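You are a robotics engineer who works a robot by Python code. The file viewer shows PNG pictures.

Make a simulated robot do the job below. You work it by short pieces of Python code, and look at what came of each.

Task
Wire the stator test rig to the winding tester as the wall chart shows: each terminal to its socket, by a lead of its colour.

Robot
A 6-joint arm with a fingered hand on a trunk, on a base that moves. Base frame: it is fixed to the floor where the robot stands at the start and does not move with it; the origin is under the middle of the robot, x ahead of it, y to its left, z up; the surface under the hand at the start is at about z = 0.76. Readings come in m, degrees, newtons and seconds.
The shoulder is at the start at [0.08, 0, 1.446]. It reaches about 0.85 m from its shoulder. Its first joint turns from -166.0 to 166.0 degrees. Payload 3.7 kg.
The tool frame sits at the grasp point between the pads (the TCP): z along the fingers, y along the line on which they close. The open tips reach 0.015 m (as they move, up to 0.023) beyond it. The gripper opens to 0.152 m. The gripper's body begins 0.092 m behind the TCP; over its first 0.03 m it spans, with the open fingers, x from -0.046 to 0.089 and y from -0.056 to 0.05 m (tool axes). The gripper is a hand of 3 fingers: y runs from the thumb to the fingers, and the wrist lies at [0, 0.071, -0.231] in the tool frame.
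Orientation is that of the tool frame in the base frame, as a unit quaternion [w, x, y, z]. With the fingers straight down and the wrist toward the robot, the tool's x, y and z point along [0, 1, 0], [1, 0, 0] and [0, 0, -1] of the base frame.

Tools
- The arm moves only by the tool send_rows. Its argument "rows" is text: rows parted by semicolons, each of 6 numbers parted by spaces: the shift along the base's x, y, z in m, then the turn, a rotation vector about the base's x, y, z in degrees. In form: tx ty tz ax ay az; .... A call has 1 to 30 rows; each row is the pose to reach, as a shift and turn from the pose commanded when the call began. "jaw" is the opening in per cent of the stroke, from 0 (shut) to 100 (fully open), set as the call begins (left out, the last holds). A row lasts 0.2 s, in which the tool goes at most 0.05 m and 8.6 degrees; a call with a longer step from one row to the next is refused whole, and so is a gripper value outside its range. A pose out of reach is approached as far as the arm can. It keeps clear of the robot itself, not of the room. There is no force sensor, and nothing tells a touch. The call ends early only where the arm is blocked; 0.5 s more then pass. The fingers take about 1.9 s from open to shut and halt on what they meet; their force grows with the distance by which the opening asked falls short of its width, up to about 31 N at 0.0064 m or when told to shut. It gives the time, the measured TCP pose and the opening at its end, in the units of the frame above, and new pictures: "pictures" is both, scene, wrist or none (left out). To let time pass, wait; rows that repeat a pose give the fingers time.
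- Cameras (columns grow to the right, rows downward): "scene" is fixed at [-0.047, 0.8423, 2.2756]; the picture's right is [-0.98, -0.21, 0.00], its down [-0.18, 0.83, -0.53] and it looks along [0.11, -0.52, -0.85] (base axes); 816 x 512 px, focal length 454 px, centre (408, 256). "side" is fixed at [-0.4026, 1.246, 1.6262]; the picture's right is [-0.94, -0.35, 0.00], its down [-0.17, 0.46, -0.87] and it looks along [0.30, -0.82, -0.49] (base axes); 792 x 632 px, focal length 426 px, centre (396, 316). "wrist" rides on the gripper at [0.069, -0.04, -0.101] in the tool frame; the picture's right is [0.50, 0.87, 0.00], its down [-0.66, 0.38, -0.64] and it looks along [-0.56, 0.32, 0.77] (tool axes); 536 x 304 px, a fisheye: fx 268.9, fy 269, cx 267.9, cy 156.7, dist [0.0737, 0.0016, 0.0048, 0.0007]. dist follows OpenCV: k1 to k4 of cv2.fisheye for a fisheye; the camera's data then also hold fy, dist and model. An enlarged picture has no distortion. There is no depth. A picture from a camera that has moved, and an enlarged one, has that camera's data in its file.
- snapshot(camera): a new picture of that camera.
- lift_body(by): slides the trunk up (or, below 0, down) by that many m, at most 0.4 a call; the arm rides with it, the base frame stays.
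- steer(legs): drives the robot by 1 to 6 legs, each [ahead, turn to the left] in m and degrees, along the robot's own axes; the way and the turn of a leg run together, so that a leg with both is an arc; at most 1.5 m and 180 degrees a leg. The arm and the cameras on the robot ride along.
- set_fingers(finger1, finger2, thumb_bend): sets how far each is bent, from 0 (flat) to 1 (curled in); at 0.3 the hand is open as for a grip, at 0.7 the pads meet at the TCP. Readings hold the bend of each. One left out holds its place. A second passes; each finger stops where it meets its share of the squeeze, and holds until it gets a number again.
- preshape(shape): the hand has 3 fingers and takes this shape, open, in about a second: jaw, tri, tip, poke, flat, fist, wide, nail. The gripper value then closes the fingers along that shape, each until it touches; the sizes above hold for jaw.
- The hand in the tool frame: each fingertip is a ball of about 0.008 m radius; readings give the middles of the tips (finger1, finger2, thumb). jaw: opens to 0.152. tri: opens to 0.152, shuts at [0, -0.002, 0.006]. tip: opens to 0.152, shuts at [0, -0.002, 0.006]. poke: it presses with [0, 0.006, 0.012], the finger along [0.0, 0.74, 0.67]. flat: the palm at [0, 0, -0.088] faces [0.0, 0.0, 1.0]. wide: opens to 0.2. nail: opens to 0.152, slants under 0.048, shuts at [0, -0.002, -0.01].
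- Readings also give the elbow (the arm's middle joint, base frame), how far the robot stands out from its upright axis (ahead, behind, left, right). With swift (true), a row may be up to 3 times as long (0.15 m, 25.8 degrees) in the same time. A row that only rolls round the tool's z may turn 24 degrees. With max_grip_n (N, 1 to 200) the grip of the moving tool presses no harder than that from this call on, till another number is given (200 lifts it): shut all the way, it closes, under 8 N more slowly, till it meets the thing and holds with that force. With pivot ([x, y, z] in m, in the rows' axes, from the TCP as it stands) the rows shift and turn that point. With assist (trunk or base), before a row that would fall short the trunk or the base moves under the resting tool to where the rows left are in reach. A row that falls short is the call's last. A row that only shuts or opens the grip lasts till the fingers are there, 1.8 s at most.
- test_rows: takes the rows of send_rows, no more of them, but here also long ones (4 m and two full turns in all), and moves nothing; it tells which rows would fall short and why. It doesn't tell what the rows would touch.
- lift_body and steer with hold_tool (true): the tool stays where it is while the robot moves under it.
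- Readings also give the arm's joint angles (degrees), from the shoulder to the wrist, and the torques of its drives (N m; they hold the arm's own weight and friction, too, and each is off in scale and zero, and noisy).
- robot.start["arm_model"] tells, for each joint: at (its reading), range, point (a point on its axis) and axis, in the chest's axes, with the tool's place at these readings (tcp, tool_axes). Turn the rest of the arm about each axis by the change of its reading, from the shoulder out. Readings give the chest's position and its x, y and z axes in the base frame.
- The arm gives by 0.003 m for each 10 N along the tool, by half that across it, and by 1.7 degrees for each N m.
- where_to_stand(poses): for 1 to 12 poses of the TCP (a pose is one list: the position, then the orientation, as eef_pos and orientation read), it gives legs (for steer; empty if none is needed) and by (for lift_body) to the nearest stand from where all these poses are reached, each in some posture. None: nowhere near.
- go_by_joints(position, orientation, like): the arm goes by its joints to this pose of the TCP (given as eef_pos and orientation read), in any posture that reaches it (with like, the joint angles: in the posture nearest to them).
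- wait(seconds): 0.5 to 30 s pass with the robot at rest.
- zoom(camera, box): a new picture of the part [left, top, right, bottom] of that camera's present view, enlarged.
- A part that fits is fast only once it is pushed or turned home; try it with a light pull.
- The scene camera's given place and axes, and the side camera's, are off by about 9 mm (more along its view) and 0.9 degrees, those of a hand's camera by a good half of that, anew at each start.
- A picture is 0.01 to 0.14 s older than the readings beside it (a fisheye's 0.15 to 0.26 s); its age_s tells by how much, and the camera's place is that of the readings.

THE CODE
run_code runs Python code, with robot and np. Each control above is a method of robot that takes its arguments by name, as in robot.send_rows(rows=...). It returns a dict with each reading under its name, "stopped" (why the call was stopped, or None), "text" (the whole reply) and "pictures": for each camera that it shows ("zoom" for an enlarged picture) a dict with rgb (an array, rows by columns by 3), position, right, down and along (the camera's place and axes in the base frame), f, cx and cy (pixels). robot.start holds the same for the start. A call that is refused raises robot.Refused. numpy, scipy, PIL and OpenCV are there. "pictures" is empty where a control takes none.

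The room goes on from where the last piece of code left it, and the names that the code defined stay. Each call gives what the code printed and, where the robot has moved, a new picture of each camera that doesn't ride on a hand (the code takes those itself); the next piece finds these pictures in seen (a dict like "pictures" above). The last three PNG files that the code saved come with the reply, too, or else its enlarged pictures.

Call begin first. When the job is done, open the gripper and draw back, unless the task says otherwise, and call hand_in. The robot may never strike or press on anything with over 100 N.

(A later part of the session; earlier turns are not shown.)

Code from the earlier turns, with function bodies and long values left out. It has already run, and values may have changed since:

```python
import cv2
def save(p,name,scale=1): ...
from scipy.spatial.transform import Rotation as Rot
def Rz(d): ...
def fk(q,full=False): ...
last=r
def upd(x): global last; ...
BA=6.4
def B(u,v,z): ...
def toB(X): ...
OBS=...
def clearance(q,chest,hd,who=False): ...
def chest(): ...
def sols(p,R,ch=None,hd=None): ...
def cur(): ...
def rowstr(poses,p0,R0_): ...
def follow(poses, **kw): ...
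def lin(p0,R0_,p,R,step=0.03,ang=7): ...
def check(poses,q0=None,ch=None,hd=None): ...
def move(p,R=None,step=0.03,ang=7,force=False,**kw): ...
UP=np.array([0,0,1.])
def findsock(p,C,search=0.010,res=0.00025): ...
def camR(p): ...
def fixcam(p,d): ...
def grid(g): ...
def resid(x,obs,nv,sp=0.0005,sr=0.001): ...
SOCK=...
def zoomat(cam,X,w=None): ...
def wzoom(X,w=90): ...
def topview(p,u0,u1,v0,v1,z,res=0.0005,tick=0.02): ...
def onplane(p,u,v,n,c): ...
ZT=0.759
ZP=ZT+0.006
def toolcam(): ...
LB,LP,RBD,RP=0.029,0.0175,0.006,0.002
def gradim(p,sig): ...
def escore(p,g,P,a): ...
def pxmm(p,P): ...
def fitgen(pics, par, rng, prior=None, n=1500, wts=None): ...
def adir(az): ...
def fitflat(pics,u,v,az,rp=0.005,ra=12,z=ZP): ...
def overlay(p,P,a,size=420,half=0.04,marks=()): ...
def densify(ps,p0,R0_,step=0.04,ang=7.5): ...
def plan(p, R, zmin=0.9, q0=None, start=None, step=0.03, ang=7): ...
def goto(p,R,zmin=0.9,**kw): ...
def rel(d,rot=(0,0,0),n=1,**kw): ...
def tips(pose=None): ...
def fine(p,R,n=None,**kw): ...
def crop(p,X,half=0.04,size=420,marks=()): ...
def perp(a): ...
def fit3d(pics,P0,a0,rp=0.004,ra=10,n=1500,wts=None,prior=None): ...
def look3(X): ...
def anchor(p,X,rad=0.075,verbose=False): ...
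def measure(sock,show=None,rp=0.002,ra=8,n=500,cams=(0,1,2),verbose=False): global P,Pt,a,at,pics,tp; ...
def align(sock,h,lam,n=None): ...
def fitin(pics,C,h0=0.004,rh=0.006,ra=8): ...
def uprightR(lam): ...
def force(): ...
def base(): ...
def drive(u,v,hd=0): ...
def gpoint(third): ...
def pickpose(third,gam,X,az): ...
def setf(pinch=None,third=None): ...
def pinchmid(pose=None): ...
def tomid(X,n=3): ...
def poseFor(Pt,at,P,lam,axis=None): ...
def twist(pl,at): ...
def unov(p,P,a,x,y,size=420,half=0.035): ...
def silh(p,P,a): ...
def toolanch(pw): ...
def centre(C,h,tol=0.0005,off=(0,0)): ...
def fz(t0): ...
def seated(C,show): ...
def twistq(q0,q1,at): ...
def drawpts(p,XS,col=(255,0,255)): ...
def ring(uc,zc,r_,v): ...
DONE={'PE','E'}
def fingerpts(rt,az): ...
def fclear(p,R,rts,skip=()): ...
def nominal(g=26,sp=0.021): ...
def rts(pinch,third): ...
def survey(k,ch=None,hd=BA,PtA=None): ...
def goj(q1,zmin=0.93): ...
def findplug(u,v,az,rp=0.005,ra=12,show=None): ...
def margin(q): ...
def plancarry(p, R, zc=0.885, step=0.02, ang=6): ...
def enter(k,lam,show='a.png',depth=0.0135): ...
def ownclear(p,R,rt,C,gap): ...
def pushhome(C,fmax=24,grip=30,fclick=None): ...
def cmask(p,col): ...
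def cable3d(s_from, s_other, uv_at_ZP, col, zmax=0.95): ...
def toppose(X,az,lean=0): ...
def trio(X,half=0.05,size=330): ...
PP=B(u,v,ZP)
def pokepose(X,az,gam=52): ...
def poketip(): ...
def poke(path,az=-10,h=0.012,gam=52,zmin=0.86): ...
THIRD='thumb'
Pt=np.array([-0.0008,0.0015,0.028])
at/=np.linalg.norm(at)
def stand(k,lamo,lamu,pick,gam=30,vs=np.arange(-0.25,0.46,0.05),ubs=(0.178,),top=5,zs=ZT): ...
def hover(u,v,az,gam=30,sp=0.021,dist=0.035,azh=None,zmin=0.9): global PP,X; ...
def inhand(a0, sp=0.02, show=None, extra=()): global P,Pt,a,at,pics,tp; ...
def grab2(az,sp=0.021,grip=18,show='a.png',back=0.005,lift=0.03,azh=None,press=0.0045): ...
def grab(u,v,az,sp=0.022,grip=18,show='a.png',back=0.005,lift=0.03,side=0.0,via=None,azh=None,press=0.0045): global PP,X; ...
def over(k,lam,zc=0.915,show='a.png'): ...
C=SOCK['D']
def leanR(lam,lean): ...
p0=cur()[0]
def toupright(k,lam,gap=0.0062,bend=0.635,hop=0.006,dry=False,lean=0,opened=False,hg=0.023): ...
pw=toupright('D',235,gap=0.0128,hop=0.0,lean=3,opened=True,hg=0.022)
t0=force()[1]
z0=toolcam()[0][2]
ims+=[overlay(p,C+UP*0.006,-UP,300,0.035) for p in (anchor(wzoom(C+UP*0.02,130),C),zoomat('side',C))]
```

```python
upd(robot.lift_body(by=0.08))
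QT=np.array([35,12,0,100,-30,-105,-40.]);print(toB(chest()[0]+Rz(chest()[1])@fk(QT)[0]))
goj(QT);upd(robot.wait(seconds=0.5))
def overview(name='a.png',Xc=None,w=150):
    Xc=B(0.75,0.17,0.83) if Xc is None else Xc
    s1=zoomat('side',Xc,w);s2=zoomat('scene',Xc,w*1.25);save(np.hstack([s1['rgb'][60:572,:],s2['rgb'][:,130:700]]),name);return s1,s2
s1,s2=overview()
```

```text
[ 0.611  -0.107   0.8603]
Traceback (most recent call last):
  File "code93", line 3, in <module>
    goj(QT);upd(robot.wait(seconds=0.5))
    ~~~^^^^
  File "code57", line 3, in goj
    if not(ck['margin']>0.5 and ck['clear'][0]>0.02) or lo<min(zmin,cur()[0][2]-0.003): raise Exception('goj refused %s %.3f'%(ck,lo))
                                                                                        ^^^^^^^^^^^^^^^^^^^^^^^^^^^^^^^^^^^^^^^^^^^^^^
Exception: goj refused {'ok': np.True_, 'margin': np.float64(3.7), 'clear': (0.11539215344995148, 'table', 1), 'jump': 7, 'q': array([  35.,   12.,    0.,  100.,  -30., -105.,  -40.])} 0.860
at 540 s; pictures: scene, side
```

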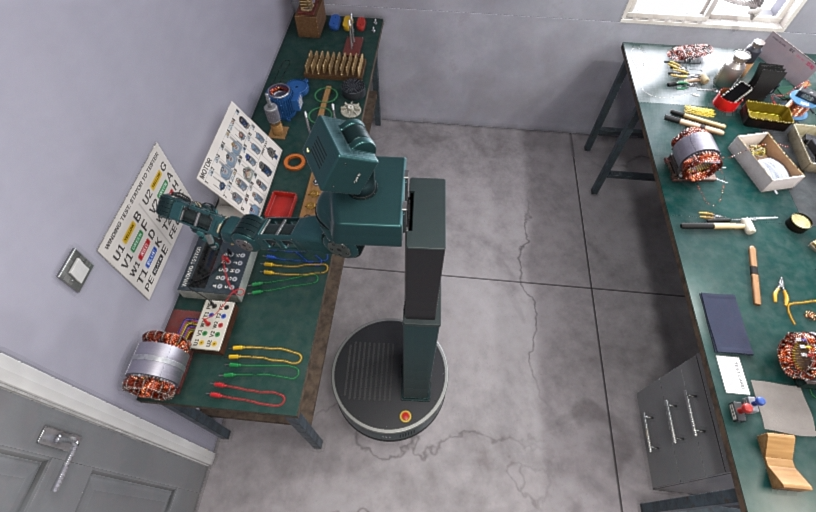

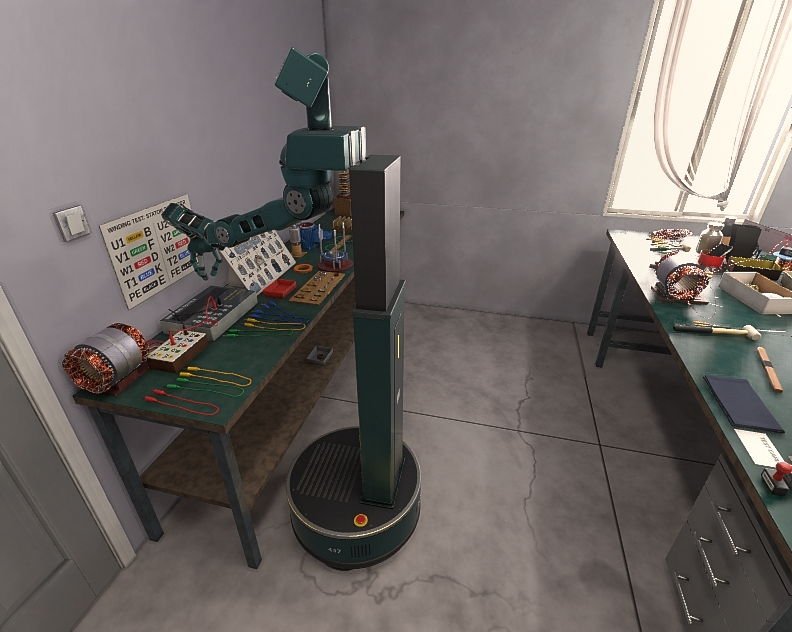

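```python
def overview(name='a.png',Xc=None,w=150):
    Xc=B(0.75,0.17,0.83) if Xc is None else Xc
    s1=zoomat('side',Xc,w);s2=zoomat('scene',Xc,w*1.25);save(np.hstack([s1['rgb'][60:572,:],s2['rgb'][:,130:700]]),name);return s1,s2
s1,s2=overview()
```

```text
at 540 s; pictures: a.png
```

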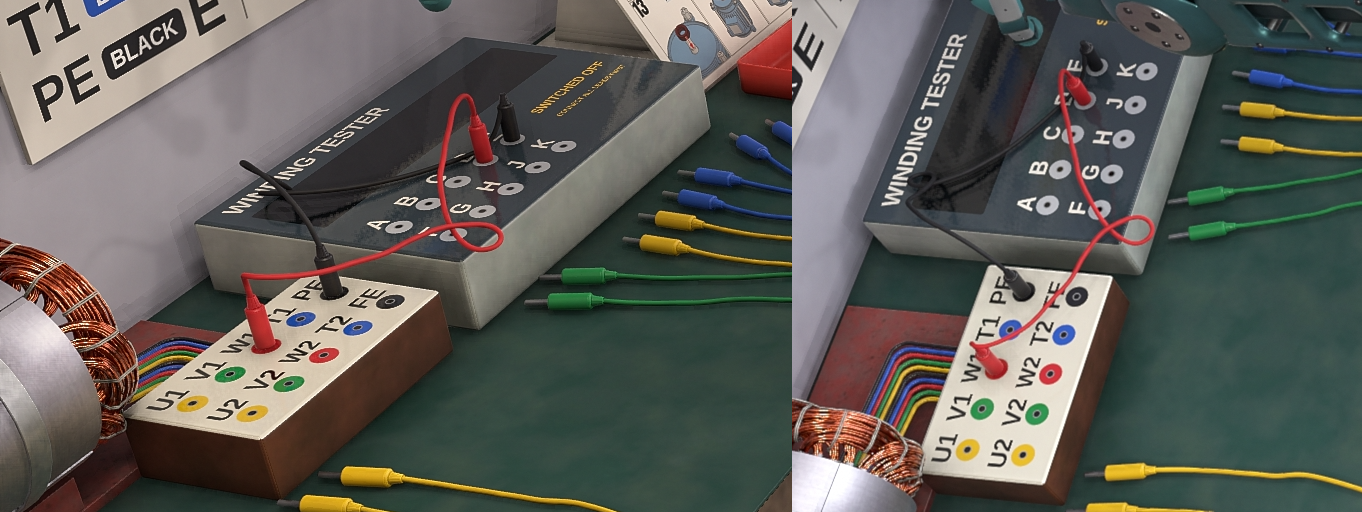

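```python
save(topview(s2,0.66,0.90,-0.04,0.34,0.84,0.0004,0.02),'b.png')
def sweep(path,theta=335,lean=0,zs=0.8193,h=0.002,zup=0.96,step=0.008,dry=False,lift=0.09):
    T=THIRD;globals()['THIRD']='thumb';R=leanR(theta,lean);globals()['THIRD']=T;g=np.array([0,0,0.006])
    pts=[B(x[0],x[1],(x[2] if len(x)>2 else zs+h)+0.0095)-R@g for x in path]
    ps=[];p0=pts[0]
    for p in pts[1:]: ps+=lin(p0,R,p,R,step,5);p0=p
    q=sols(pts[0],R);ck=check(ps+lin(p0,R,p0+UP*lift,R),q[0]) if q else None;fc=min(fclear(p+UP*0.001,R,[0.007]*3) for p,_ in ps if True);print('sweep',ck,fc)
    if dry: return
    if not ck or not ck['ok'] or fc[0]<-2: raise Exception('sweep refused')
    rel([0,0,0],jaw=0,max_grip_n=8)
    goto(np.r_[pts[0][:2],zup],R,zup);upd(robot.wait(seconds=0.5));fine(pts[0]+UP*0.006,R,n=8);upd(robot.wait(seconds=0.5));fine(pts[0],R)
    for i in range(0,len(ps),28):
        p0_=pts[0] if i==0 else ps[i-1][0];upd(robot.send_rows(rows=rowstr(ps[i:i+28],p0_,R)))
    upd(robot.wait(seconds=0.5));d=pts[-1]-pts[-2];d/=np.linalg.norm(d);rel(-d*0.008+UP*0.004);rel(UP*lift,n=6)
for th in (320,335,350): sweep([(0.66,0.11),(0.84,0.11)],th,dry=True)
```

```text
sweep {'ok': np.True_, 'margin': np.float64(18.7), 'clear': (0.06792178235550311, 'wall', 0), 'jump': 9, 'q': array([   6.8,   45.8,    0. ,   60.1,  -23.3,  -73.2, -143.8])} (3.8, 'tester')
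sweep {'ok': np.True_, 'margin': np.float64(7.9), 'clear': (0.0679169086312938, 'wall', 0), 'jump': 8, 'q': array([   8.5,   43.9,    0. ,   63.9,  -13. ,  -70. , -160.5])} (3.8, 'tester')
sweep None (3.8, 'tester')
at 540 s; pictures: b.png
```

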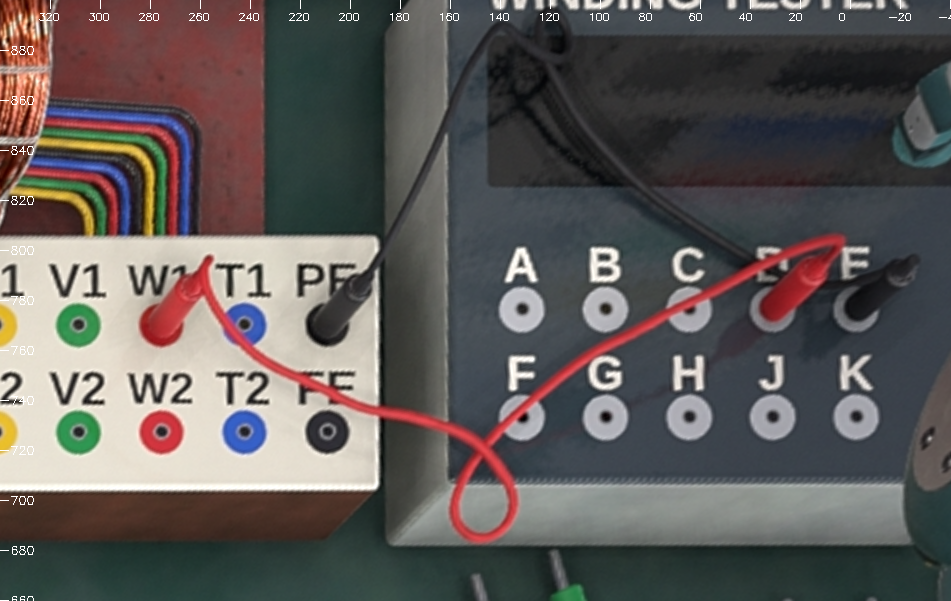

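```python
sweep([(0.655,0.14),(0.74,0.125),(0.845,0.105)],320,lift=0.11)
move(cur()[0]+B(-0.12,-0.13,0.0));upd(robot.wait(seconds=0.5));s1,s2=overview()
```

```text
sweep {'ok': np.True_, 'margin': np.float64(14.0), 'clear': (0.0629218848214616, 'wall', 0), 'jump': 10, 'q': array([   7.3,   47.8,    0. ,   60.5,  -22.7,  -75.1, -145.2])} (3.8, 'tester')
at 559 s; pictures: scene, side, a.png
```

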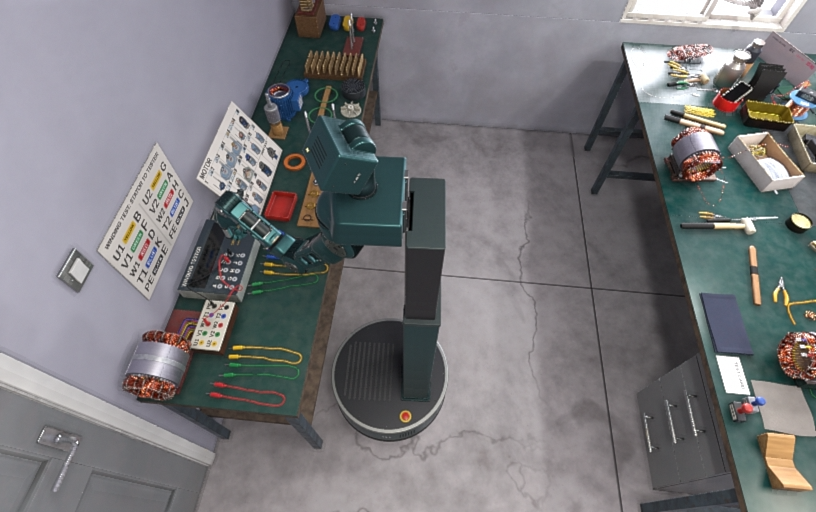

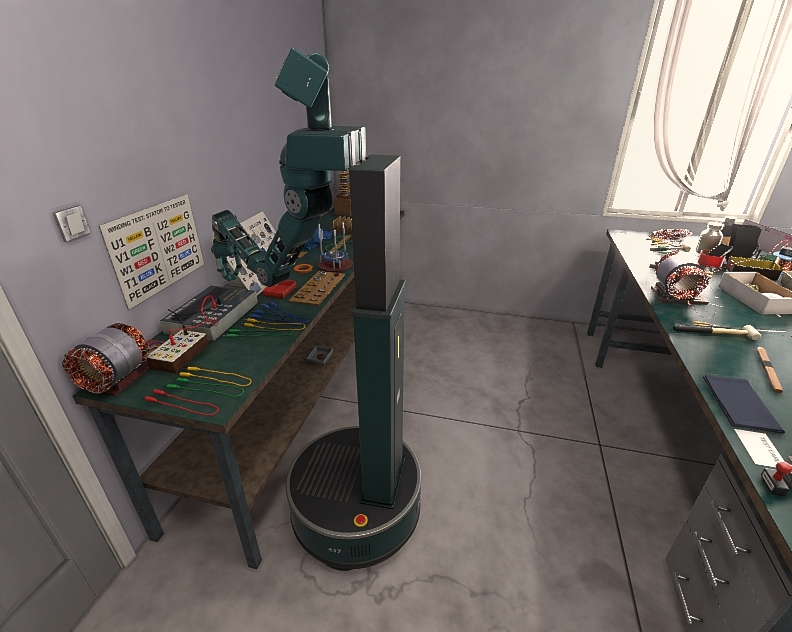

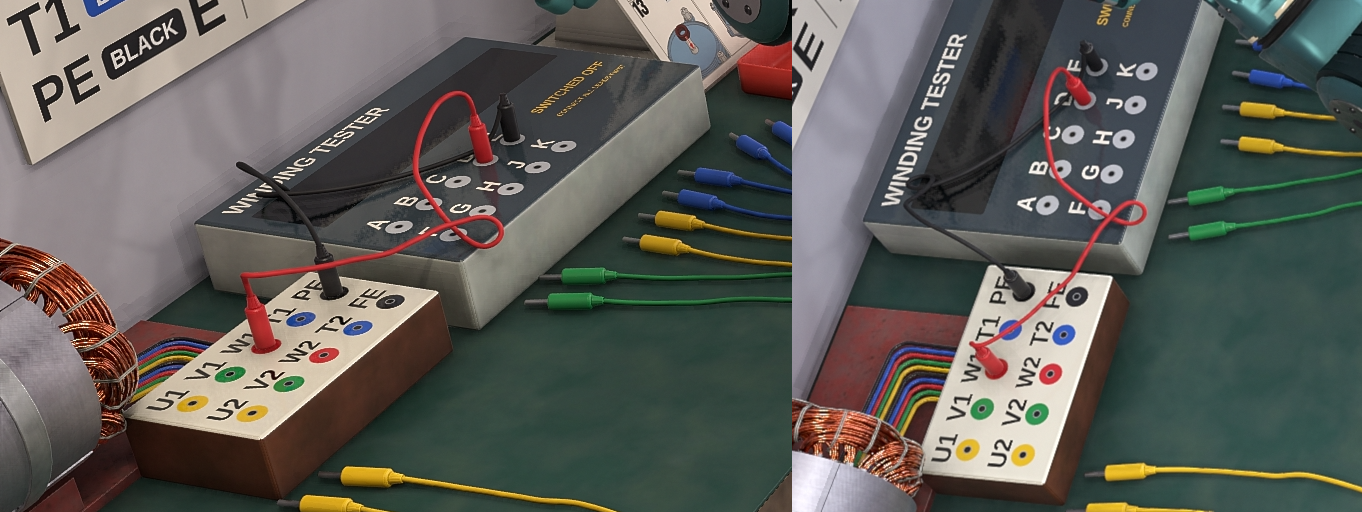

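```python
QL=np.array([-40,10,0,112,-20,-100,-60.]);print(toB(chest()[0]+Rz(chest()[1])@fk(QL)[0]))
goj(QL);upd(robot.wait(seconds=0.5))
s2=zoomat('scene',B(0.58,-0.04,0.76),150);save(topview(s2,0.42,0.73,-0.22,0.14,ZP,0.0004,0.02),'b.png')
save(crop(zoomat('side',B(0.5,-0.04,0.76)),B(0.50,-0.04,0.76),0.09,600),'a.png')
```

```text
[0.6009 0.5094 0.9106]
Traceback (most recent call last):
  File "code97", line 2, in <module>
    goj(QL);upd(robot.wait(seconds=0.5))
    ~~~^^^^
  File "code57", line 3, in goj
    if not(ck['margin']>0.5 and ck['clear'][0]>0.02) or lo<min(zmin,cur()[0][2]-0.003): raise Exception('goj refused %s %.3f'%(ck,lo))
                                                                                        ^^^^^^^^^^^^^^^^^^^^^^^^^^^^^^^^^^^^^^^^^^^^^^
Exception: goj refused {'ok': np.True_, 'margin': np.float64(11.2), 'clear': (0.1343678506487348, 'stator', 0), 'jump': 9, 'q': array([ -40.,   10.,    0.,  112.,  -20., -100.,  -60.])} 0.911
at 559 s; pictures: none, as the robot has not moved
```

```python
def park(j1): goj(np.array([j1,12,0,128,-20,-100,-60.]));upd(robot.wait(seconds=0.5))
print(toB(chest()[0]+Rz(chest()[1])@fk([-40,12,0,128,-20,-100,-60.])[0]))
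park(-50)
s2=zoomat('scene',B(0.58,-0.04,0.76),150);save(topview(s2,0.42,0.73,-0.22,0.14,ZP,0.0004,0.02),'b.png')
save(crop(zoomat('side',B(0.5,-0.04,0.76)),B(0.50,-0.04,0.76),0.09,600),'a.png')
```

```text
[0.6166 0.5239 1.0344]
at 563 s; pictures: scene, side, b.png, a.png
```

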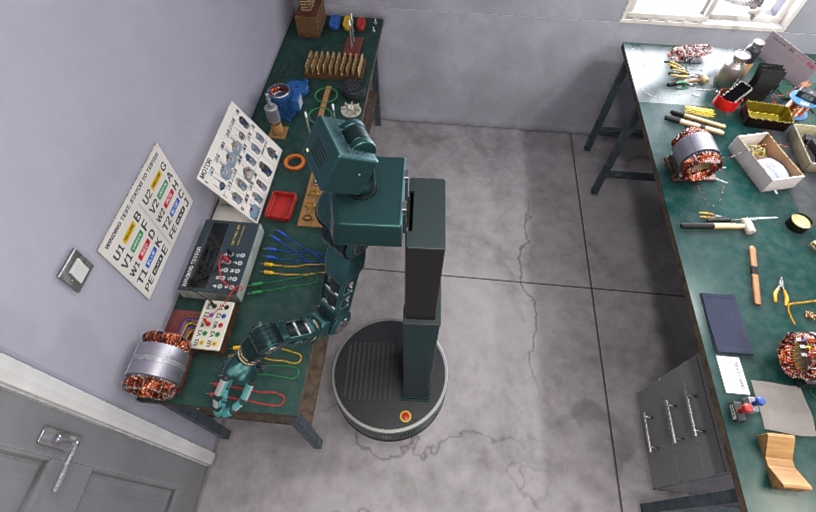

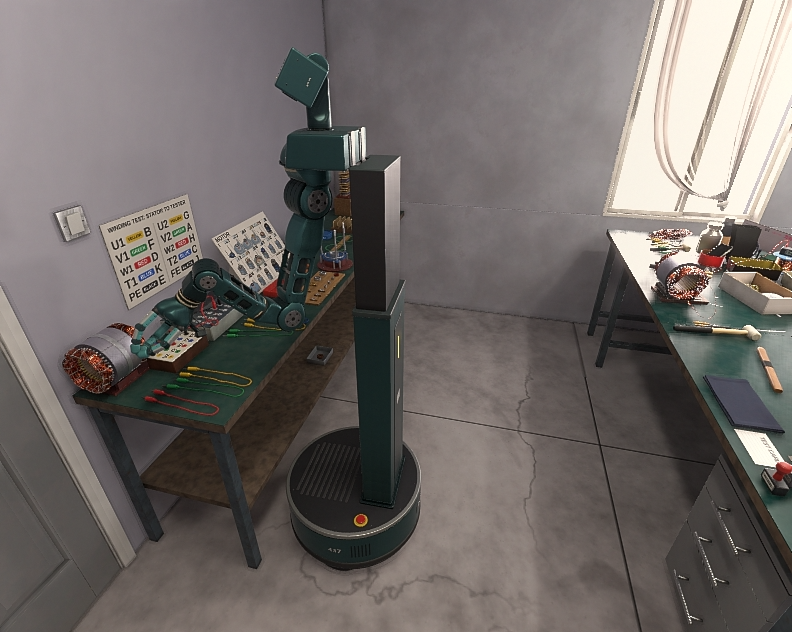

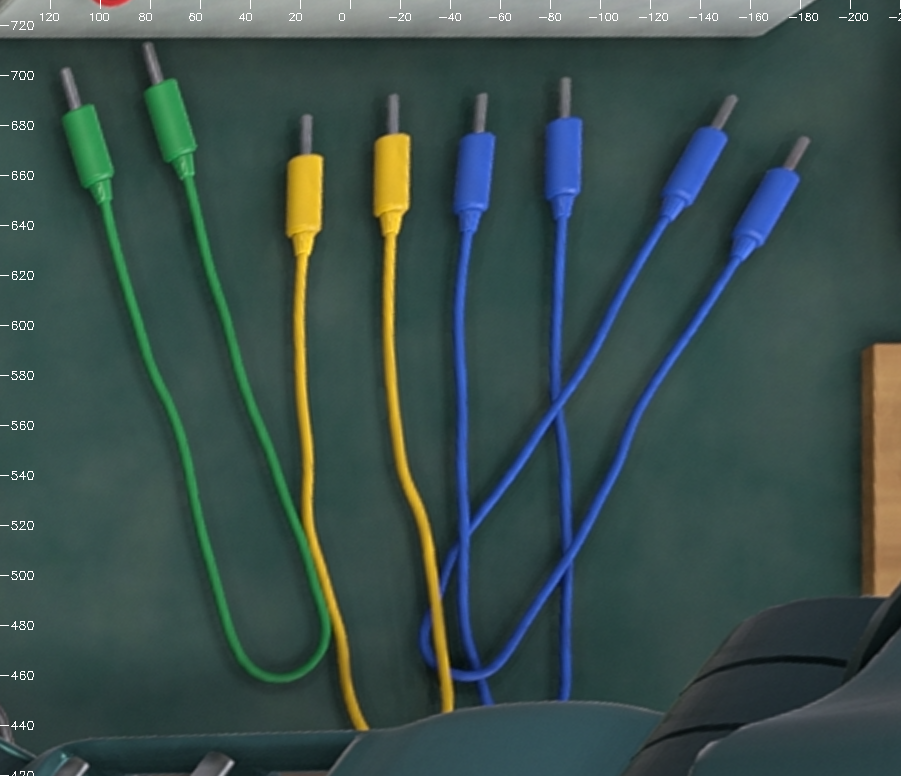

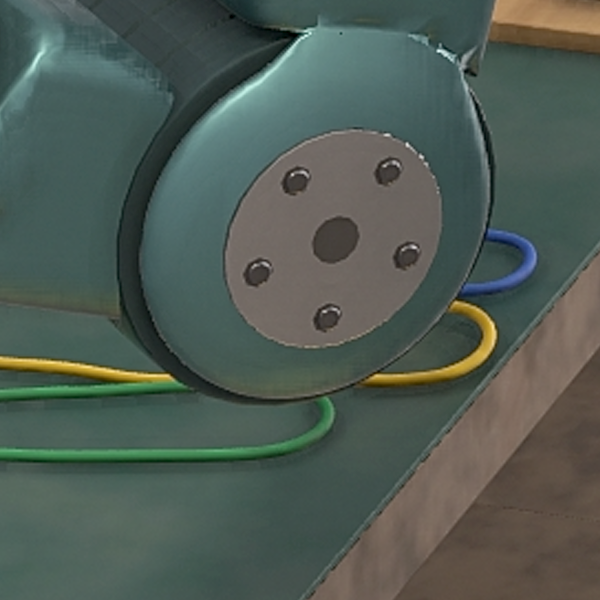

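```python
SURF=ZT
u,v,az=findplug(0.668,0.018,0,show='a.png')
for THIRD,combos in (('finger1',((250,335),(255,215))),('thumb',((250,335),))):
    for lo,lu in combos: stand('U1',lo,lu,(u,v,az))
THIRD='finger1'
Pn,an=nominal(28)
for lam in (245,250,255): print(lam,fclear(*poseFor(Pn,an,SOCK['U1']+UP*0.007,lam),rts(0.02,0.02),['U1']))
for lam in (325,335,345,355): print(lam,fclear(SOCK['U1']+UP*0.029,uprightR(lam),[0.021]*3,['U1']))
```

```text
plug [ 0.6664  0.0178 -1.9368  0.8051]
U1 250 335 []
U1 255 215 [(21, 0.178, 0.25, 1.4, [21, 22, 28], 71), (19, 0.178, 0.3, 1.36, [19, 20, 25], 71), (15, 0.178, 0.2, 1.4, [29, 15, 20], 71), (14, 0.178, 0.25, 1.36, [20, 14, 31], 71), (14, 0.178, 0.35, 1.32, [14, 20, 16], 71)]
U1 250 335 [(13, 0.178, 0.2, 1.36, [22, 13, 34], -203), (13, 0.178, 0.25, 1.36, [20, 13, 31], -205), (12, 0.178, 0.15, 1.36, [12, 14, 24], -198), (6, 0.178, 0.15, 1.32, [9, 6, 35], -201), (7, 0.178, 0.35, 1.32, [7, 8, 16], -211)]
245 (6.3, 'rig')
250 (6.3, 'rig')
255 (3.8, 'W1')
325 (0.7, 'core')
335 (-1.6, 'core')
345 (-0.8, 'core')
355 (3.0, 'core')
at 563 s; pictures: a.png
```

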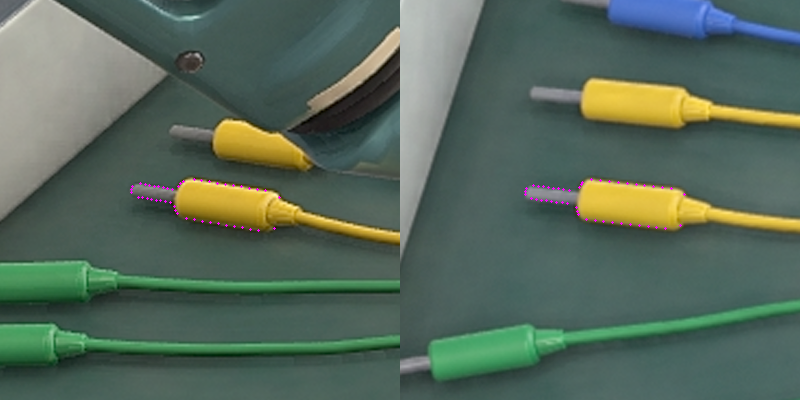

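```python
import inspect
print(OBS)
overview()
```

```text
{'table': ([0.425, -1.75, 0.7], [1.05, 0.53, 0.759]), 'wall': ([0.96, -3, 0], [2, 3, 3]), 'tester': ([0.716, -0.17, 0.7], [0.95, 0.151, 0.819]), 'rig': ([0.718, 0.174, 0.7], [0.82, 0.352, 0.809]), 'motor': ([0.58, -0.78, 0.7], [0.75, -0.55, 0.97]), 'housing': ([0.78, -0.98, 0.7], [0.97, -0.6, 0.95]), 'shelf': ([0.43, -1.75, 0.0], [1.05, 0.56, 0.35]), 'poster0': ([0.725, -0.56, 0.7], [0.97, -0.19, 0.807]), 'poster1': ([0.757, -0.56, 0.7], [0.97, -0.19, 0.854]), 'poster2': ([0.7889999999999999, -0.56, 0.7], [0.97, -0.19, 0.901]), 'poster3': ([0.821, -0.56, 0.7], [0.97, -0.19, 0.948]), 'poster4': ([0.853, -0.56, 0.7], [0.97, -0.19, 0.995]), 'poster5': ([0.885, -0.56, 0.7], [0.97, -0.19, 1.042]), 'stator': ([0.825, 0.35, 0.7], [0.96, 0.53, 0.905]), 'stator2': ([0.845, 0.35, 0.7], [0.96, 0.53, 0.932])}
at 563 s; pictures: a.png
```

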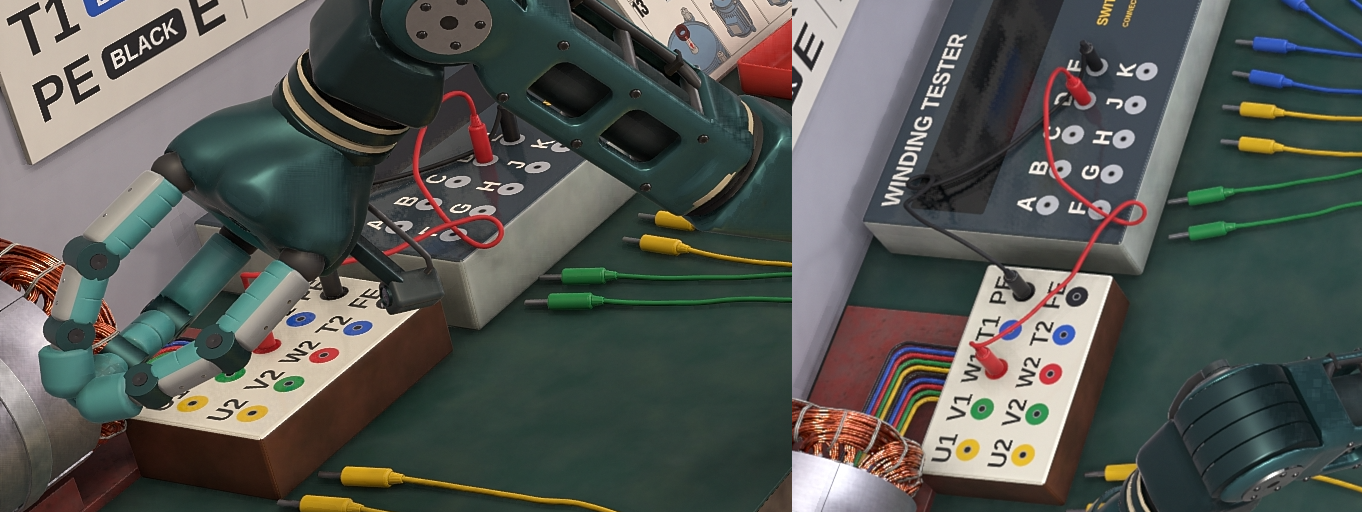

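```python
s=zoomat('scene',B(0.62,0.17,0.77),330)
save(topview(s,0.42,0.86,-0.22,0.54,0.765,0.0006),'a.png')
```

```text
at 563 s; pictures: a.png
```

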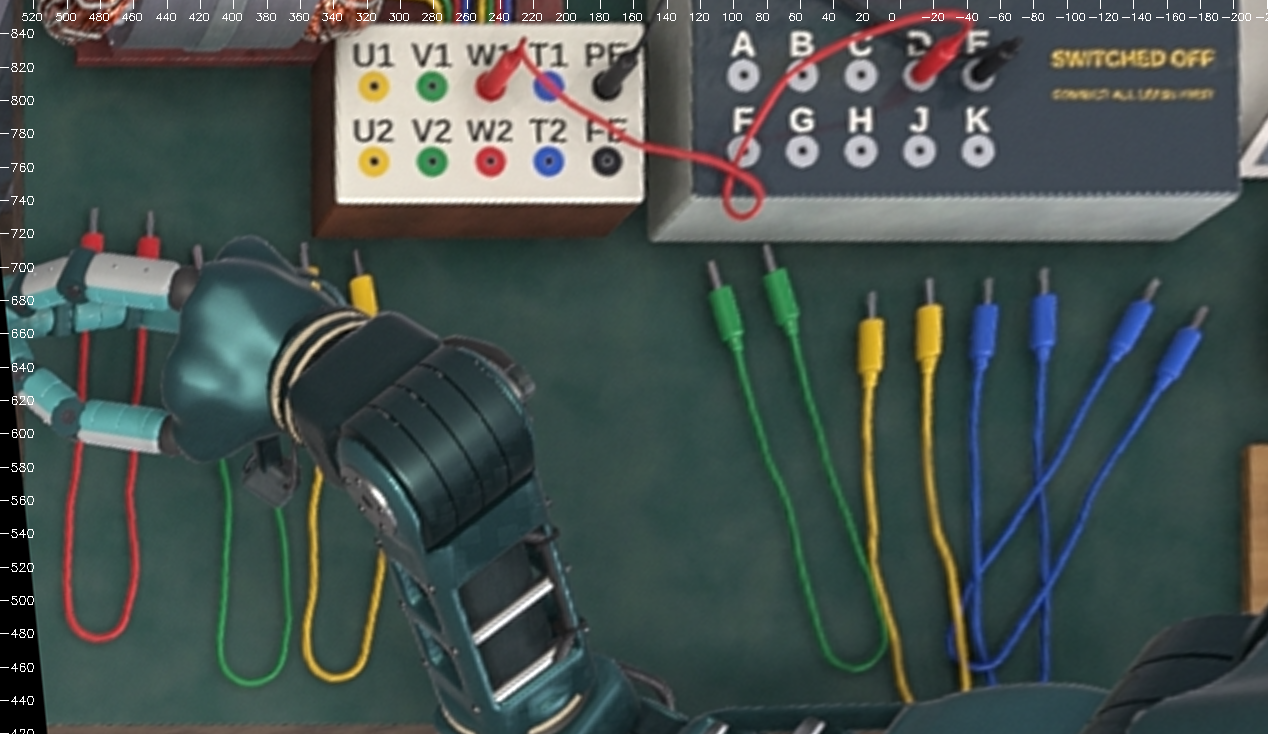

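```python
THIRD='thumb'
print(np.round(base(),4))
survey('U1');survey('B')
for lo,lu in [(250,235),(250,335),(240,230),(255,345)]:
    stand('U1',lo,lu,(0.693,0.324,8),vs=np.arange(0.1,0.41,0.05))
for lo,lu in [(240,240),(255,255),(270,270),(300,300)]:
    stand('B',lo,lu,(0.693,0.324,8),vs=np.arange(0.0,0.31,0.05))
```

```text
[0.1747 0.1878 2.8   ]
U1 210 obl (9.2, 'rig') - | up (4.0, 'core') -
U1 225 obl (9.2, 'rig') 0(j4 64) | up (12.0, 'winding') -
U1 240 obl (9.2, 'rig') 5(j4 60) | up (4.6, 'winding') -
U1 255 obl (4.5, 'W1') 11(j4 55) | up (-7.9, 'winding') -
U1 270 obl (-6.0, 'W1') 18(j4 48) | up (-19.5, 'winding') -
U1 285 obl (1.7, 'winding') 18(j4 38) | up (-21.5, 'winding') 12(j4 32)
U1 300 obl (-7.1, 'winding') 3(j4 23) | up (-12.4, 'winding') 27(j4 47)
U1 315 obl (-17.3, 'winding') - | up (-1.9, 'winding') 33(j4 56)
U1 330 obl (-13.1, 'winding') - | up (4.0, 'core') 39(j4 63)
B 210 obl (9.2, 'tester') 0(j4 65) | up (14.1, 'tester') -
B 225 obl (9.2, 'tester') 6(j4 61) | up (14.1, 'tester') -
B 240 obl (9.2, 'tester') 12(j4 55) | up (14.1, 'tester') -
B 255 obl (4.5, 'D') 19(j4 48) | up (14.1, 'tester') 17(j4 37)
B 270 obl (-5.9, 'D') 19(j4 39) | up (14.1, 'tester') 23(j4 50)
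B 285 obl (4.3, 'D') 5(j4 25) | up (14.1, 'tester') 29(j4 59)
B 300 obl (9.2, 'tester') - | up (14.1, 'tester') 35(j4 66)
B 315 obl (9.2, 'tester') - | up (14.1, 'tester') 30(j4 71)
B 330 obl (9.2, 'tester') - | up (14.1, 'tester') 13(j4 74)
U1 250 235 []
U1 250 335 [(14, 0.178, 0.15, 1.36, [16, 14, 24], 67), (8, 0.178, 0.1, 1.32, [23, 8, 23], 77), (8, 0.178, 0.2, 1.36, [8, 13, 34], 58), (6, 0.178, 0.15, 1.32, [13, 6, 35], 70), (5, 0.178, 0.2, 1.32, [5, 5, 33], 60)]
U1 240 230 []
U1 255 345 [(15, 0.178, 0.15, 1.36, [16, 15, 29], 63), (10, 0.178, 0.1, 1.32, [23, 10, 28], 73), (8, 0.178, 0.15, 1.32, [13, 8, 29], 66), (8, 0.178, 0.2, 1.36, [8, 15, 26], 54), (5, 0.178, 0.2, 1.32, [5, 7, 23], 55)]
B 240 240 [(0, 0.178, 0.2, 1.28, [3, 2, 0], 58)]
B 255 255 [(7, 0.178, 0.15, 1.32, [13, 11, 7], 52), (5, 0.178, 0.2, 1.32, [5, 16, 11], 45), (4, 0.178, 0.1, 1.32, [23, 8, 4], 57), (3, 0.178, 0.2, 1.28, [3, 8, 5], 46), (1, 0.178, 0.15, 1.28, [11, 4, 1], 56)]
B 270 270 [(13, 0.178, 0.15, 1.32, [13, 18, 13], 41), (10, 0.178, 0.1, 1.32, [23, 15, 10], 45), (9, 0.178, 0.1, 1.36, [23, 13, 9], 41), (8, 0.178, 0.0, 1.32, [18, 12, 8], 47), (8, 0.178, 0.05, 1.32, [33, 13, 8], 47)]
B 300 300 [(17, 0.178, 0.1, 1.28, [21, 17, 17], 23), (15, 0.178, 0.05, 1.28, [31, 19, 15], 26), (14, 0.178, 0.0, 1.28, [39, 18, 14], 27), (12, 0.178, 0.1, 1.24, [20, 14, 12], 26), (10, 0.178, 0.05, 1.24, [30, 12, 10], 29)]
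at 563 s; pictures: none, as the robot has not moved
```

```python
def upsurvey(k,ub,vb,lams,leans=(0,5,10),zts=(1.12,1.16,1.2,1.24,1.28,1.32,1.36),hd=BA):
    g=np.array([0,0,0.006])
    for lam in lams:
        for lean in leans:
            R=leanR(lam,lean);p=SOCK[k]+UP*0.029-R@g;row=[]
            for zt in zts:
                ch=B(ub,vb,zt);ms=[]
                for dz in (-0.03,0.05):
                    c=[q for q in sols(p+UP*dz,R,ch,hd) if q[5]<0]
                    ms.append(margin(c[0]) if c else -1)
                c=[q for q in sols(p,R,ch,hd) if q[5]<0]
                row.append('%.2f:%d%s'%(zt,min(ms),'' if not c or clearance(c[0],ch,hd)>0.005 else '!') if min(ms)>0 else '')
            print(k,lam,lean,fclear(p,R,[0.0225]*3,[k]),fclear(p-UP*0.008,R,[0.014]*3,[k]),' '.join(r for r in row if r))
upsurvey('U1',0.178,0.19,(225,235,245),(0,6,12))
upsurvey('U1',0.178,0.19,(335,345),(0,-6))
```

```text
U1 225 0 (12.6, 'winding') (10.6, 'winding') 
U1 225 6 (12.7, 'winding') (10.2, 'rig') 
U1 225 12 (13.0, 'winding') (8.3, 'rig') 
U1 235 0 (8.0, 'winding') (7.4, 'winding') 
U1 235 6 (8.1, 'winding') (7.5, 'winding') 
U1 235 12 (8.4, 'winding') (7.7, 'winding') 
U1 245 0 (0.3, 'winding') (0.7, 'winding') 
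U1 245 6 (3.4, 'winding') (4.3, 'winding') 
U1 245 12 (3.7, 'winding') (4.5, 'winding') 
U1 335 0 (8.9, 'core') (8.2, 'core') 1.12:8 1.16:12 1.20:17 1.24:22 1.28:28 1.32:34 1.36:23
U1 335 -6 (10.8, 'core') (10.2, 'core') 1.12:10 1.16:15 1.20:20 1.24:25 1.28:31 1.32:36 1.36:30
U1 345 0 (12.6, 'winding') (10.6, 'winding') 1.12:9 1.16:14 1.20:17 1.24:19 1.28:21 1.32:24 1.36:27
U1 345 -6 (12.6, 'winding') (10.5, 'winding') 1.12:12 1.16:15 1.20:17 1.24:20 1.28:23 1.32:26 1.36:29
at 563 s; pictures: none, as the robot has not moved
```

```python
THIRD='thumb';SURF=ZT
setf(0.56,0.56);setf(0.648,0.6)
u,v,az=findplug(0.693,0.324,8,show='b.png')
hover(u,v,az,30,zmin=0.9)
upd(robot.wait(seconds=0.5))
pw=wzoom(PP,150);ps=[pw,zoomat('side',PP),zoomat('scene',PP)]
save(np.hstack([overlay(p,PP,adir(az),400,0.06) for p in ps]),'a.png');print(last['bend'],last['fingertips'])
```

```text
plug [ 0.6917  0.3242 10.0656  0.7349]
hover q [-22.9, -11.2, 0.0, 80.1, -152.4, -34.5, -25.8]
[0.64, 0.64, 0.6] [[0.017, 0.0097, 0.0062], [-0.0167, 0.0109, 0.0065], [0.0003, -0.0275, 0.0067]]
at 573 s; pictures: scene, side, b.png, a.png
```

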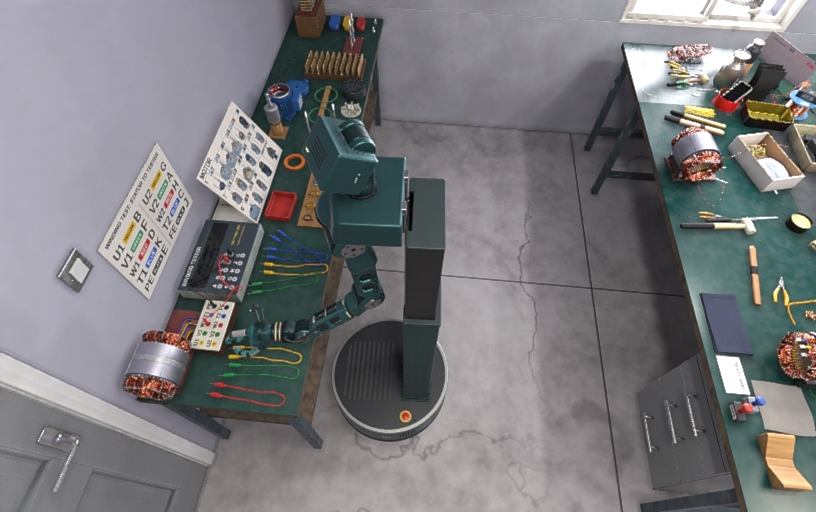

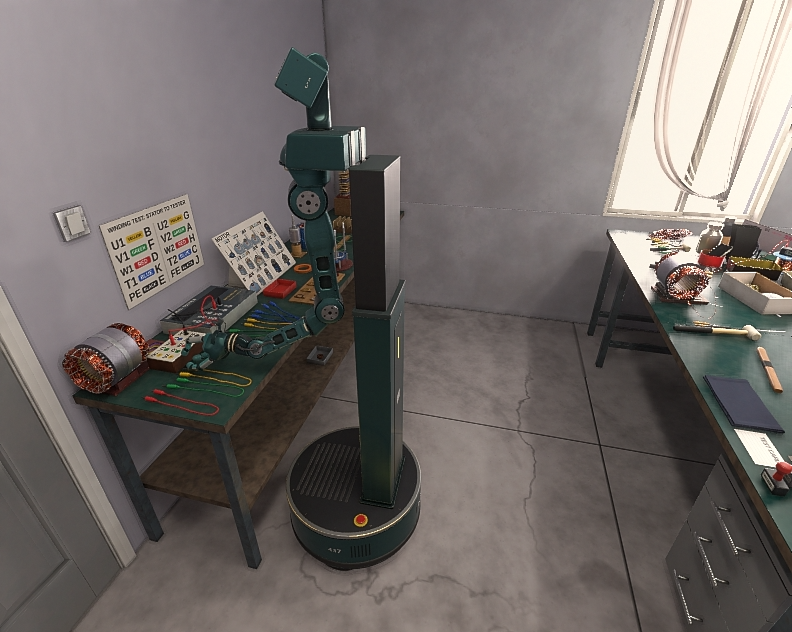

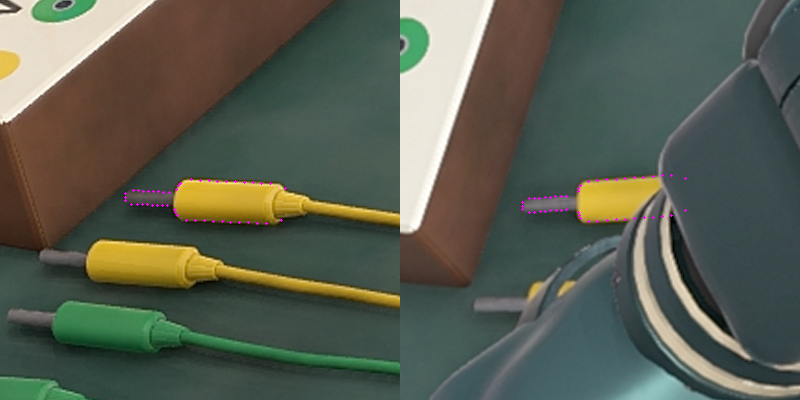

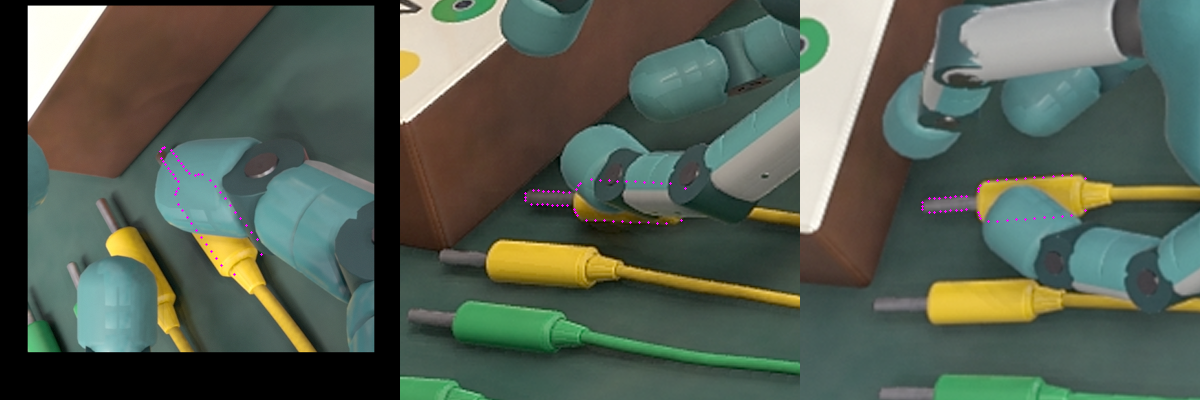

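```python
n2=findplug(0.699,0.357,5)
Xg=B(u,v,0)-adir(az)*0.022;d=B(n2[0],n2[1],0)-Xg;print('gap',(np.cross(adir(n2[2]),-d)[2])*1000)
off=grab(u,v,az,sp=0.022,grip=22,side=-0.002)
```

```text
plug [0.6968 0.3563 7.5207 0.7842]
gap -32.11214568083792
at [-0.1 -0.9  2.1]
down [-1.2 -0.9 -0.8]
[0.66, 0.68, 0.6] [ 2.4 -1.   1.3]
[0.65, 0.69, 0.6] [[0.0142, 0.0081, 0.008], [-0.0082, 0.0045, 0.0067], [0.0003, -0.0275, 0.0067]]
inhand sc 0.56 gamma 28.8 sp 20.6 off 4.7 sep 22.7 [0.0034 0.0005 0.0276] [ 0.0216 -0.4822  0.8758]
at 582 s; pictures: scene, side, a.png
```

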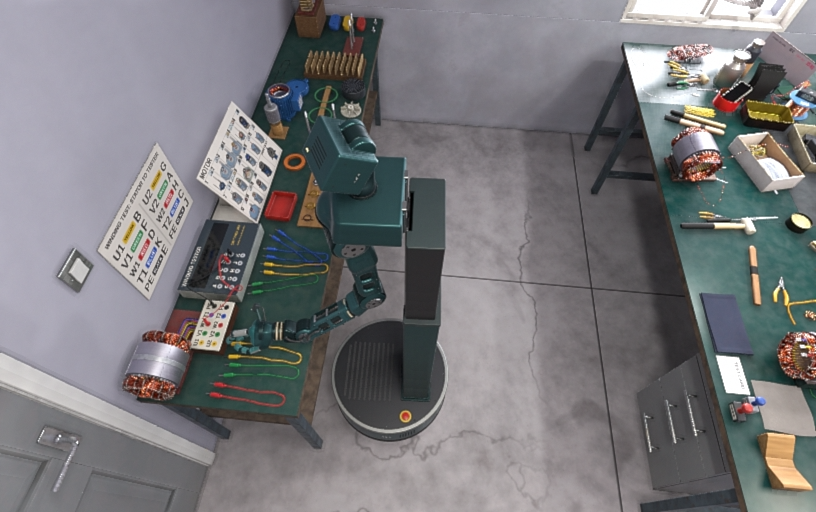

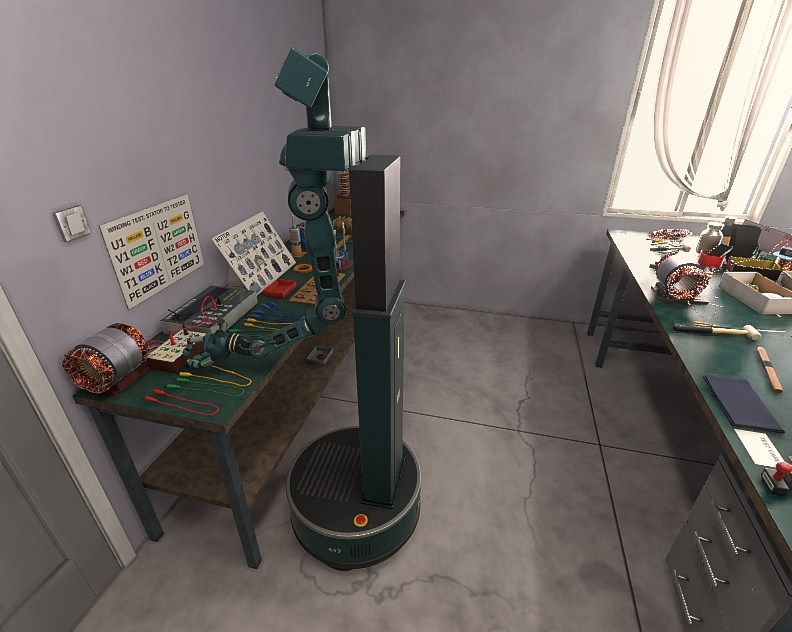

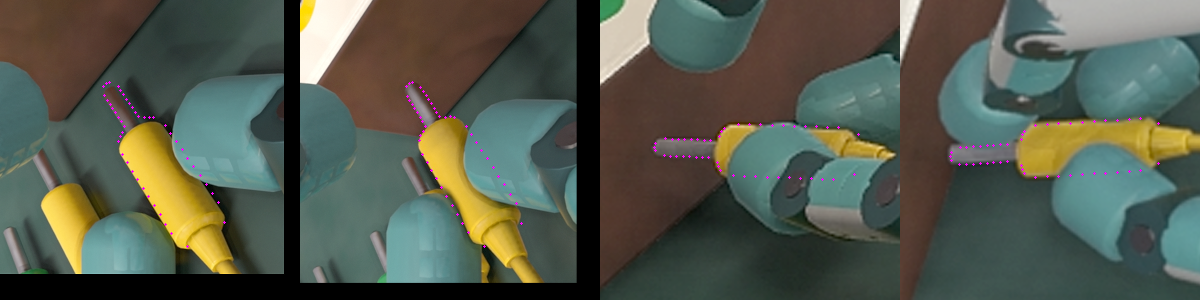

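```python
s1=zoomat('side',B(0.77,0.1,0.84),110);s2=zoomat('scene',B(0.77,0.1,0.84),130)
tv=topview(s2,0.70,0.88,-0.08,0.27,ZP,0.0004);save(np.hstack([tv,cv2.resize(s1['rgb'],(int(792*tv.shape[0]/632),tv.shape[0]))]),'a.png')
_=cable3d(s2,s1,[(0.79,0.085),(0.81,0.068),(0.825,0.045),(0.838,0.015),(0.765,0.12),(0.775,0.16),(0.8,0.2)],'red')
```

```text
(0.79, 0.085) [([0.7661, 0.1092, 0.8135], 1.18), ([0.7501, 0.1255, 0.846], 1.35), ([0.7107, 0.1654, 0.926], 1.3)]
(0.81, 0.068) [([0.7971, 0.081, 0.7905], 1.17), ([0.7698, 0.1086, 0.8445], 1.35), ([0.7452, 0.1334, 0.893], 1.32)]
(0.825, 0.045) [([0.8224, 0.0476, 0.77], 1.19), ([0.801, 0.0695, 0.8115], 1.35), ([0.7623, 0.1089, 0.8865], 1.31)]
(0.838, 0.015) [([0.7727, 0.083, 0.8895], 1.3)]
(0.765, 0.12) [([0.7267, 0.1583, 0.8455], 1.17), ([0.706, 0.179, 0.889], 1.34), ([0.6807, 0.2043, 0.942], 1.3)]
(0.775, 0.16) [([0.7347, 0.1975, 0.8485], 1.22)]
(0.8, 0.2) [([0.8015, 0.1987, 0.762], 1.16), ([0.7526, 0.2401, 0.86], 1.27)]
at 582 s; pictures: a.png
```

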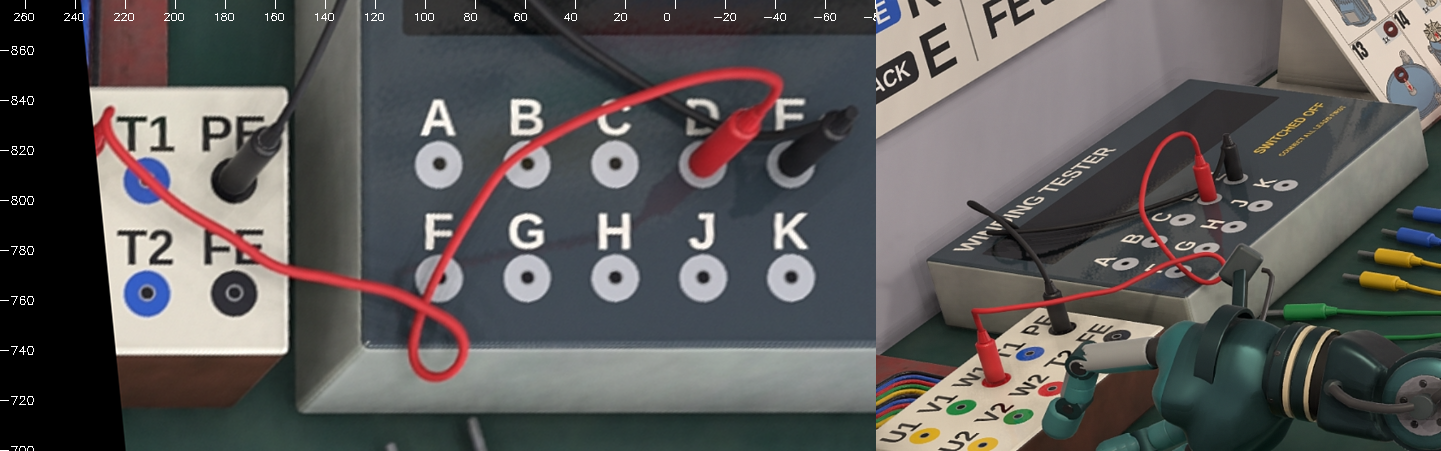

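```python
setf(None,0.64)
def high(k,lam,h=0.075,zc=0.94,d=(0,0)):
    p,R=poseFor(Pt,at,SOCK[k]+UP*(LP+h)+B(d[0],d[1],0),lam);print('clear',fclear(p-UP*(h+0.011)-B(d[0],d[1],0),R,rts(0.013,0.02),[k]))
    follow(plancarry(p,R,zc));upd(robot.wait(seconds=0.5));print(last['bend'],last['joint angles'])
high('B',252,0.07,0.925,(0.015,0))
s1,s2=overview('b.png',B(0.72,0.2,0.83),170)
measure('B','a.png',rp=0.003,ra=10,n=1000)
```

```text
clear (4.1, 'D')
carry twist 41 {'ok': np.True_, 'margin': np.float64(5.3), 'clear': (0.06630412684864578, 'table', 0), 'jump': 10, 'q': array([  20.2,   50.5,    0. ,   52.8,  -11.4, -102.1,  -91.1])}
[0.65, 0.69, 0.63] [20.1, 50.4, 0.0, 52.4, -11.3, -101.4, -91.0]
B tip [17.3 -1.7 66.2] tilt [-0.8 -4.7] sc 0.41 moved 2.6mm 4.9deg [2, 7, 7] [0.65, 0.69, 0.63]
at 595 s; pictures: scene, side, b.png, a.png
```

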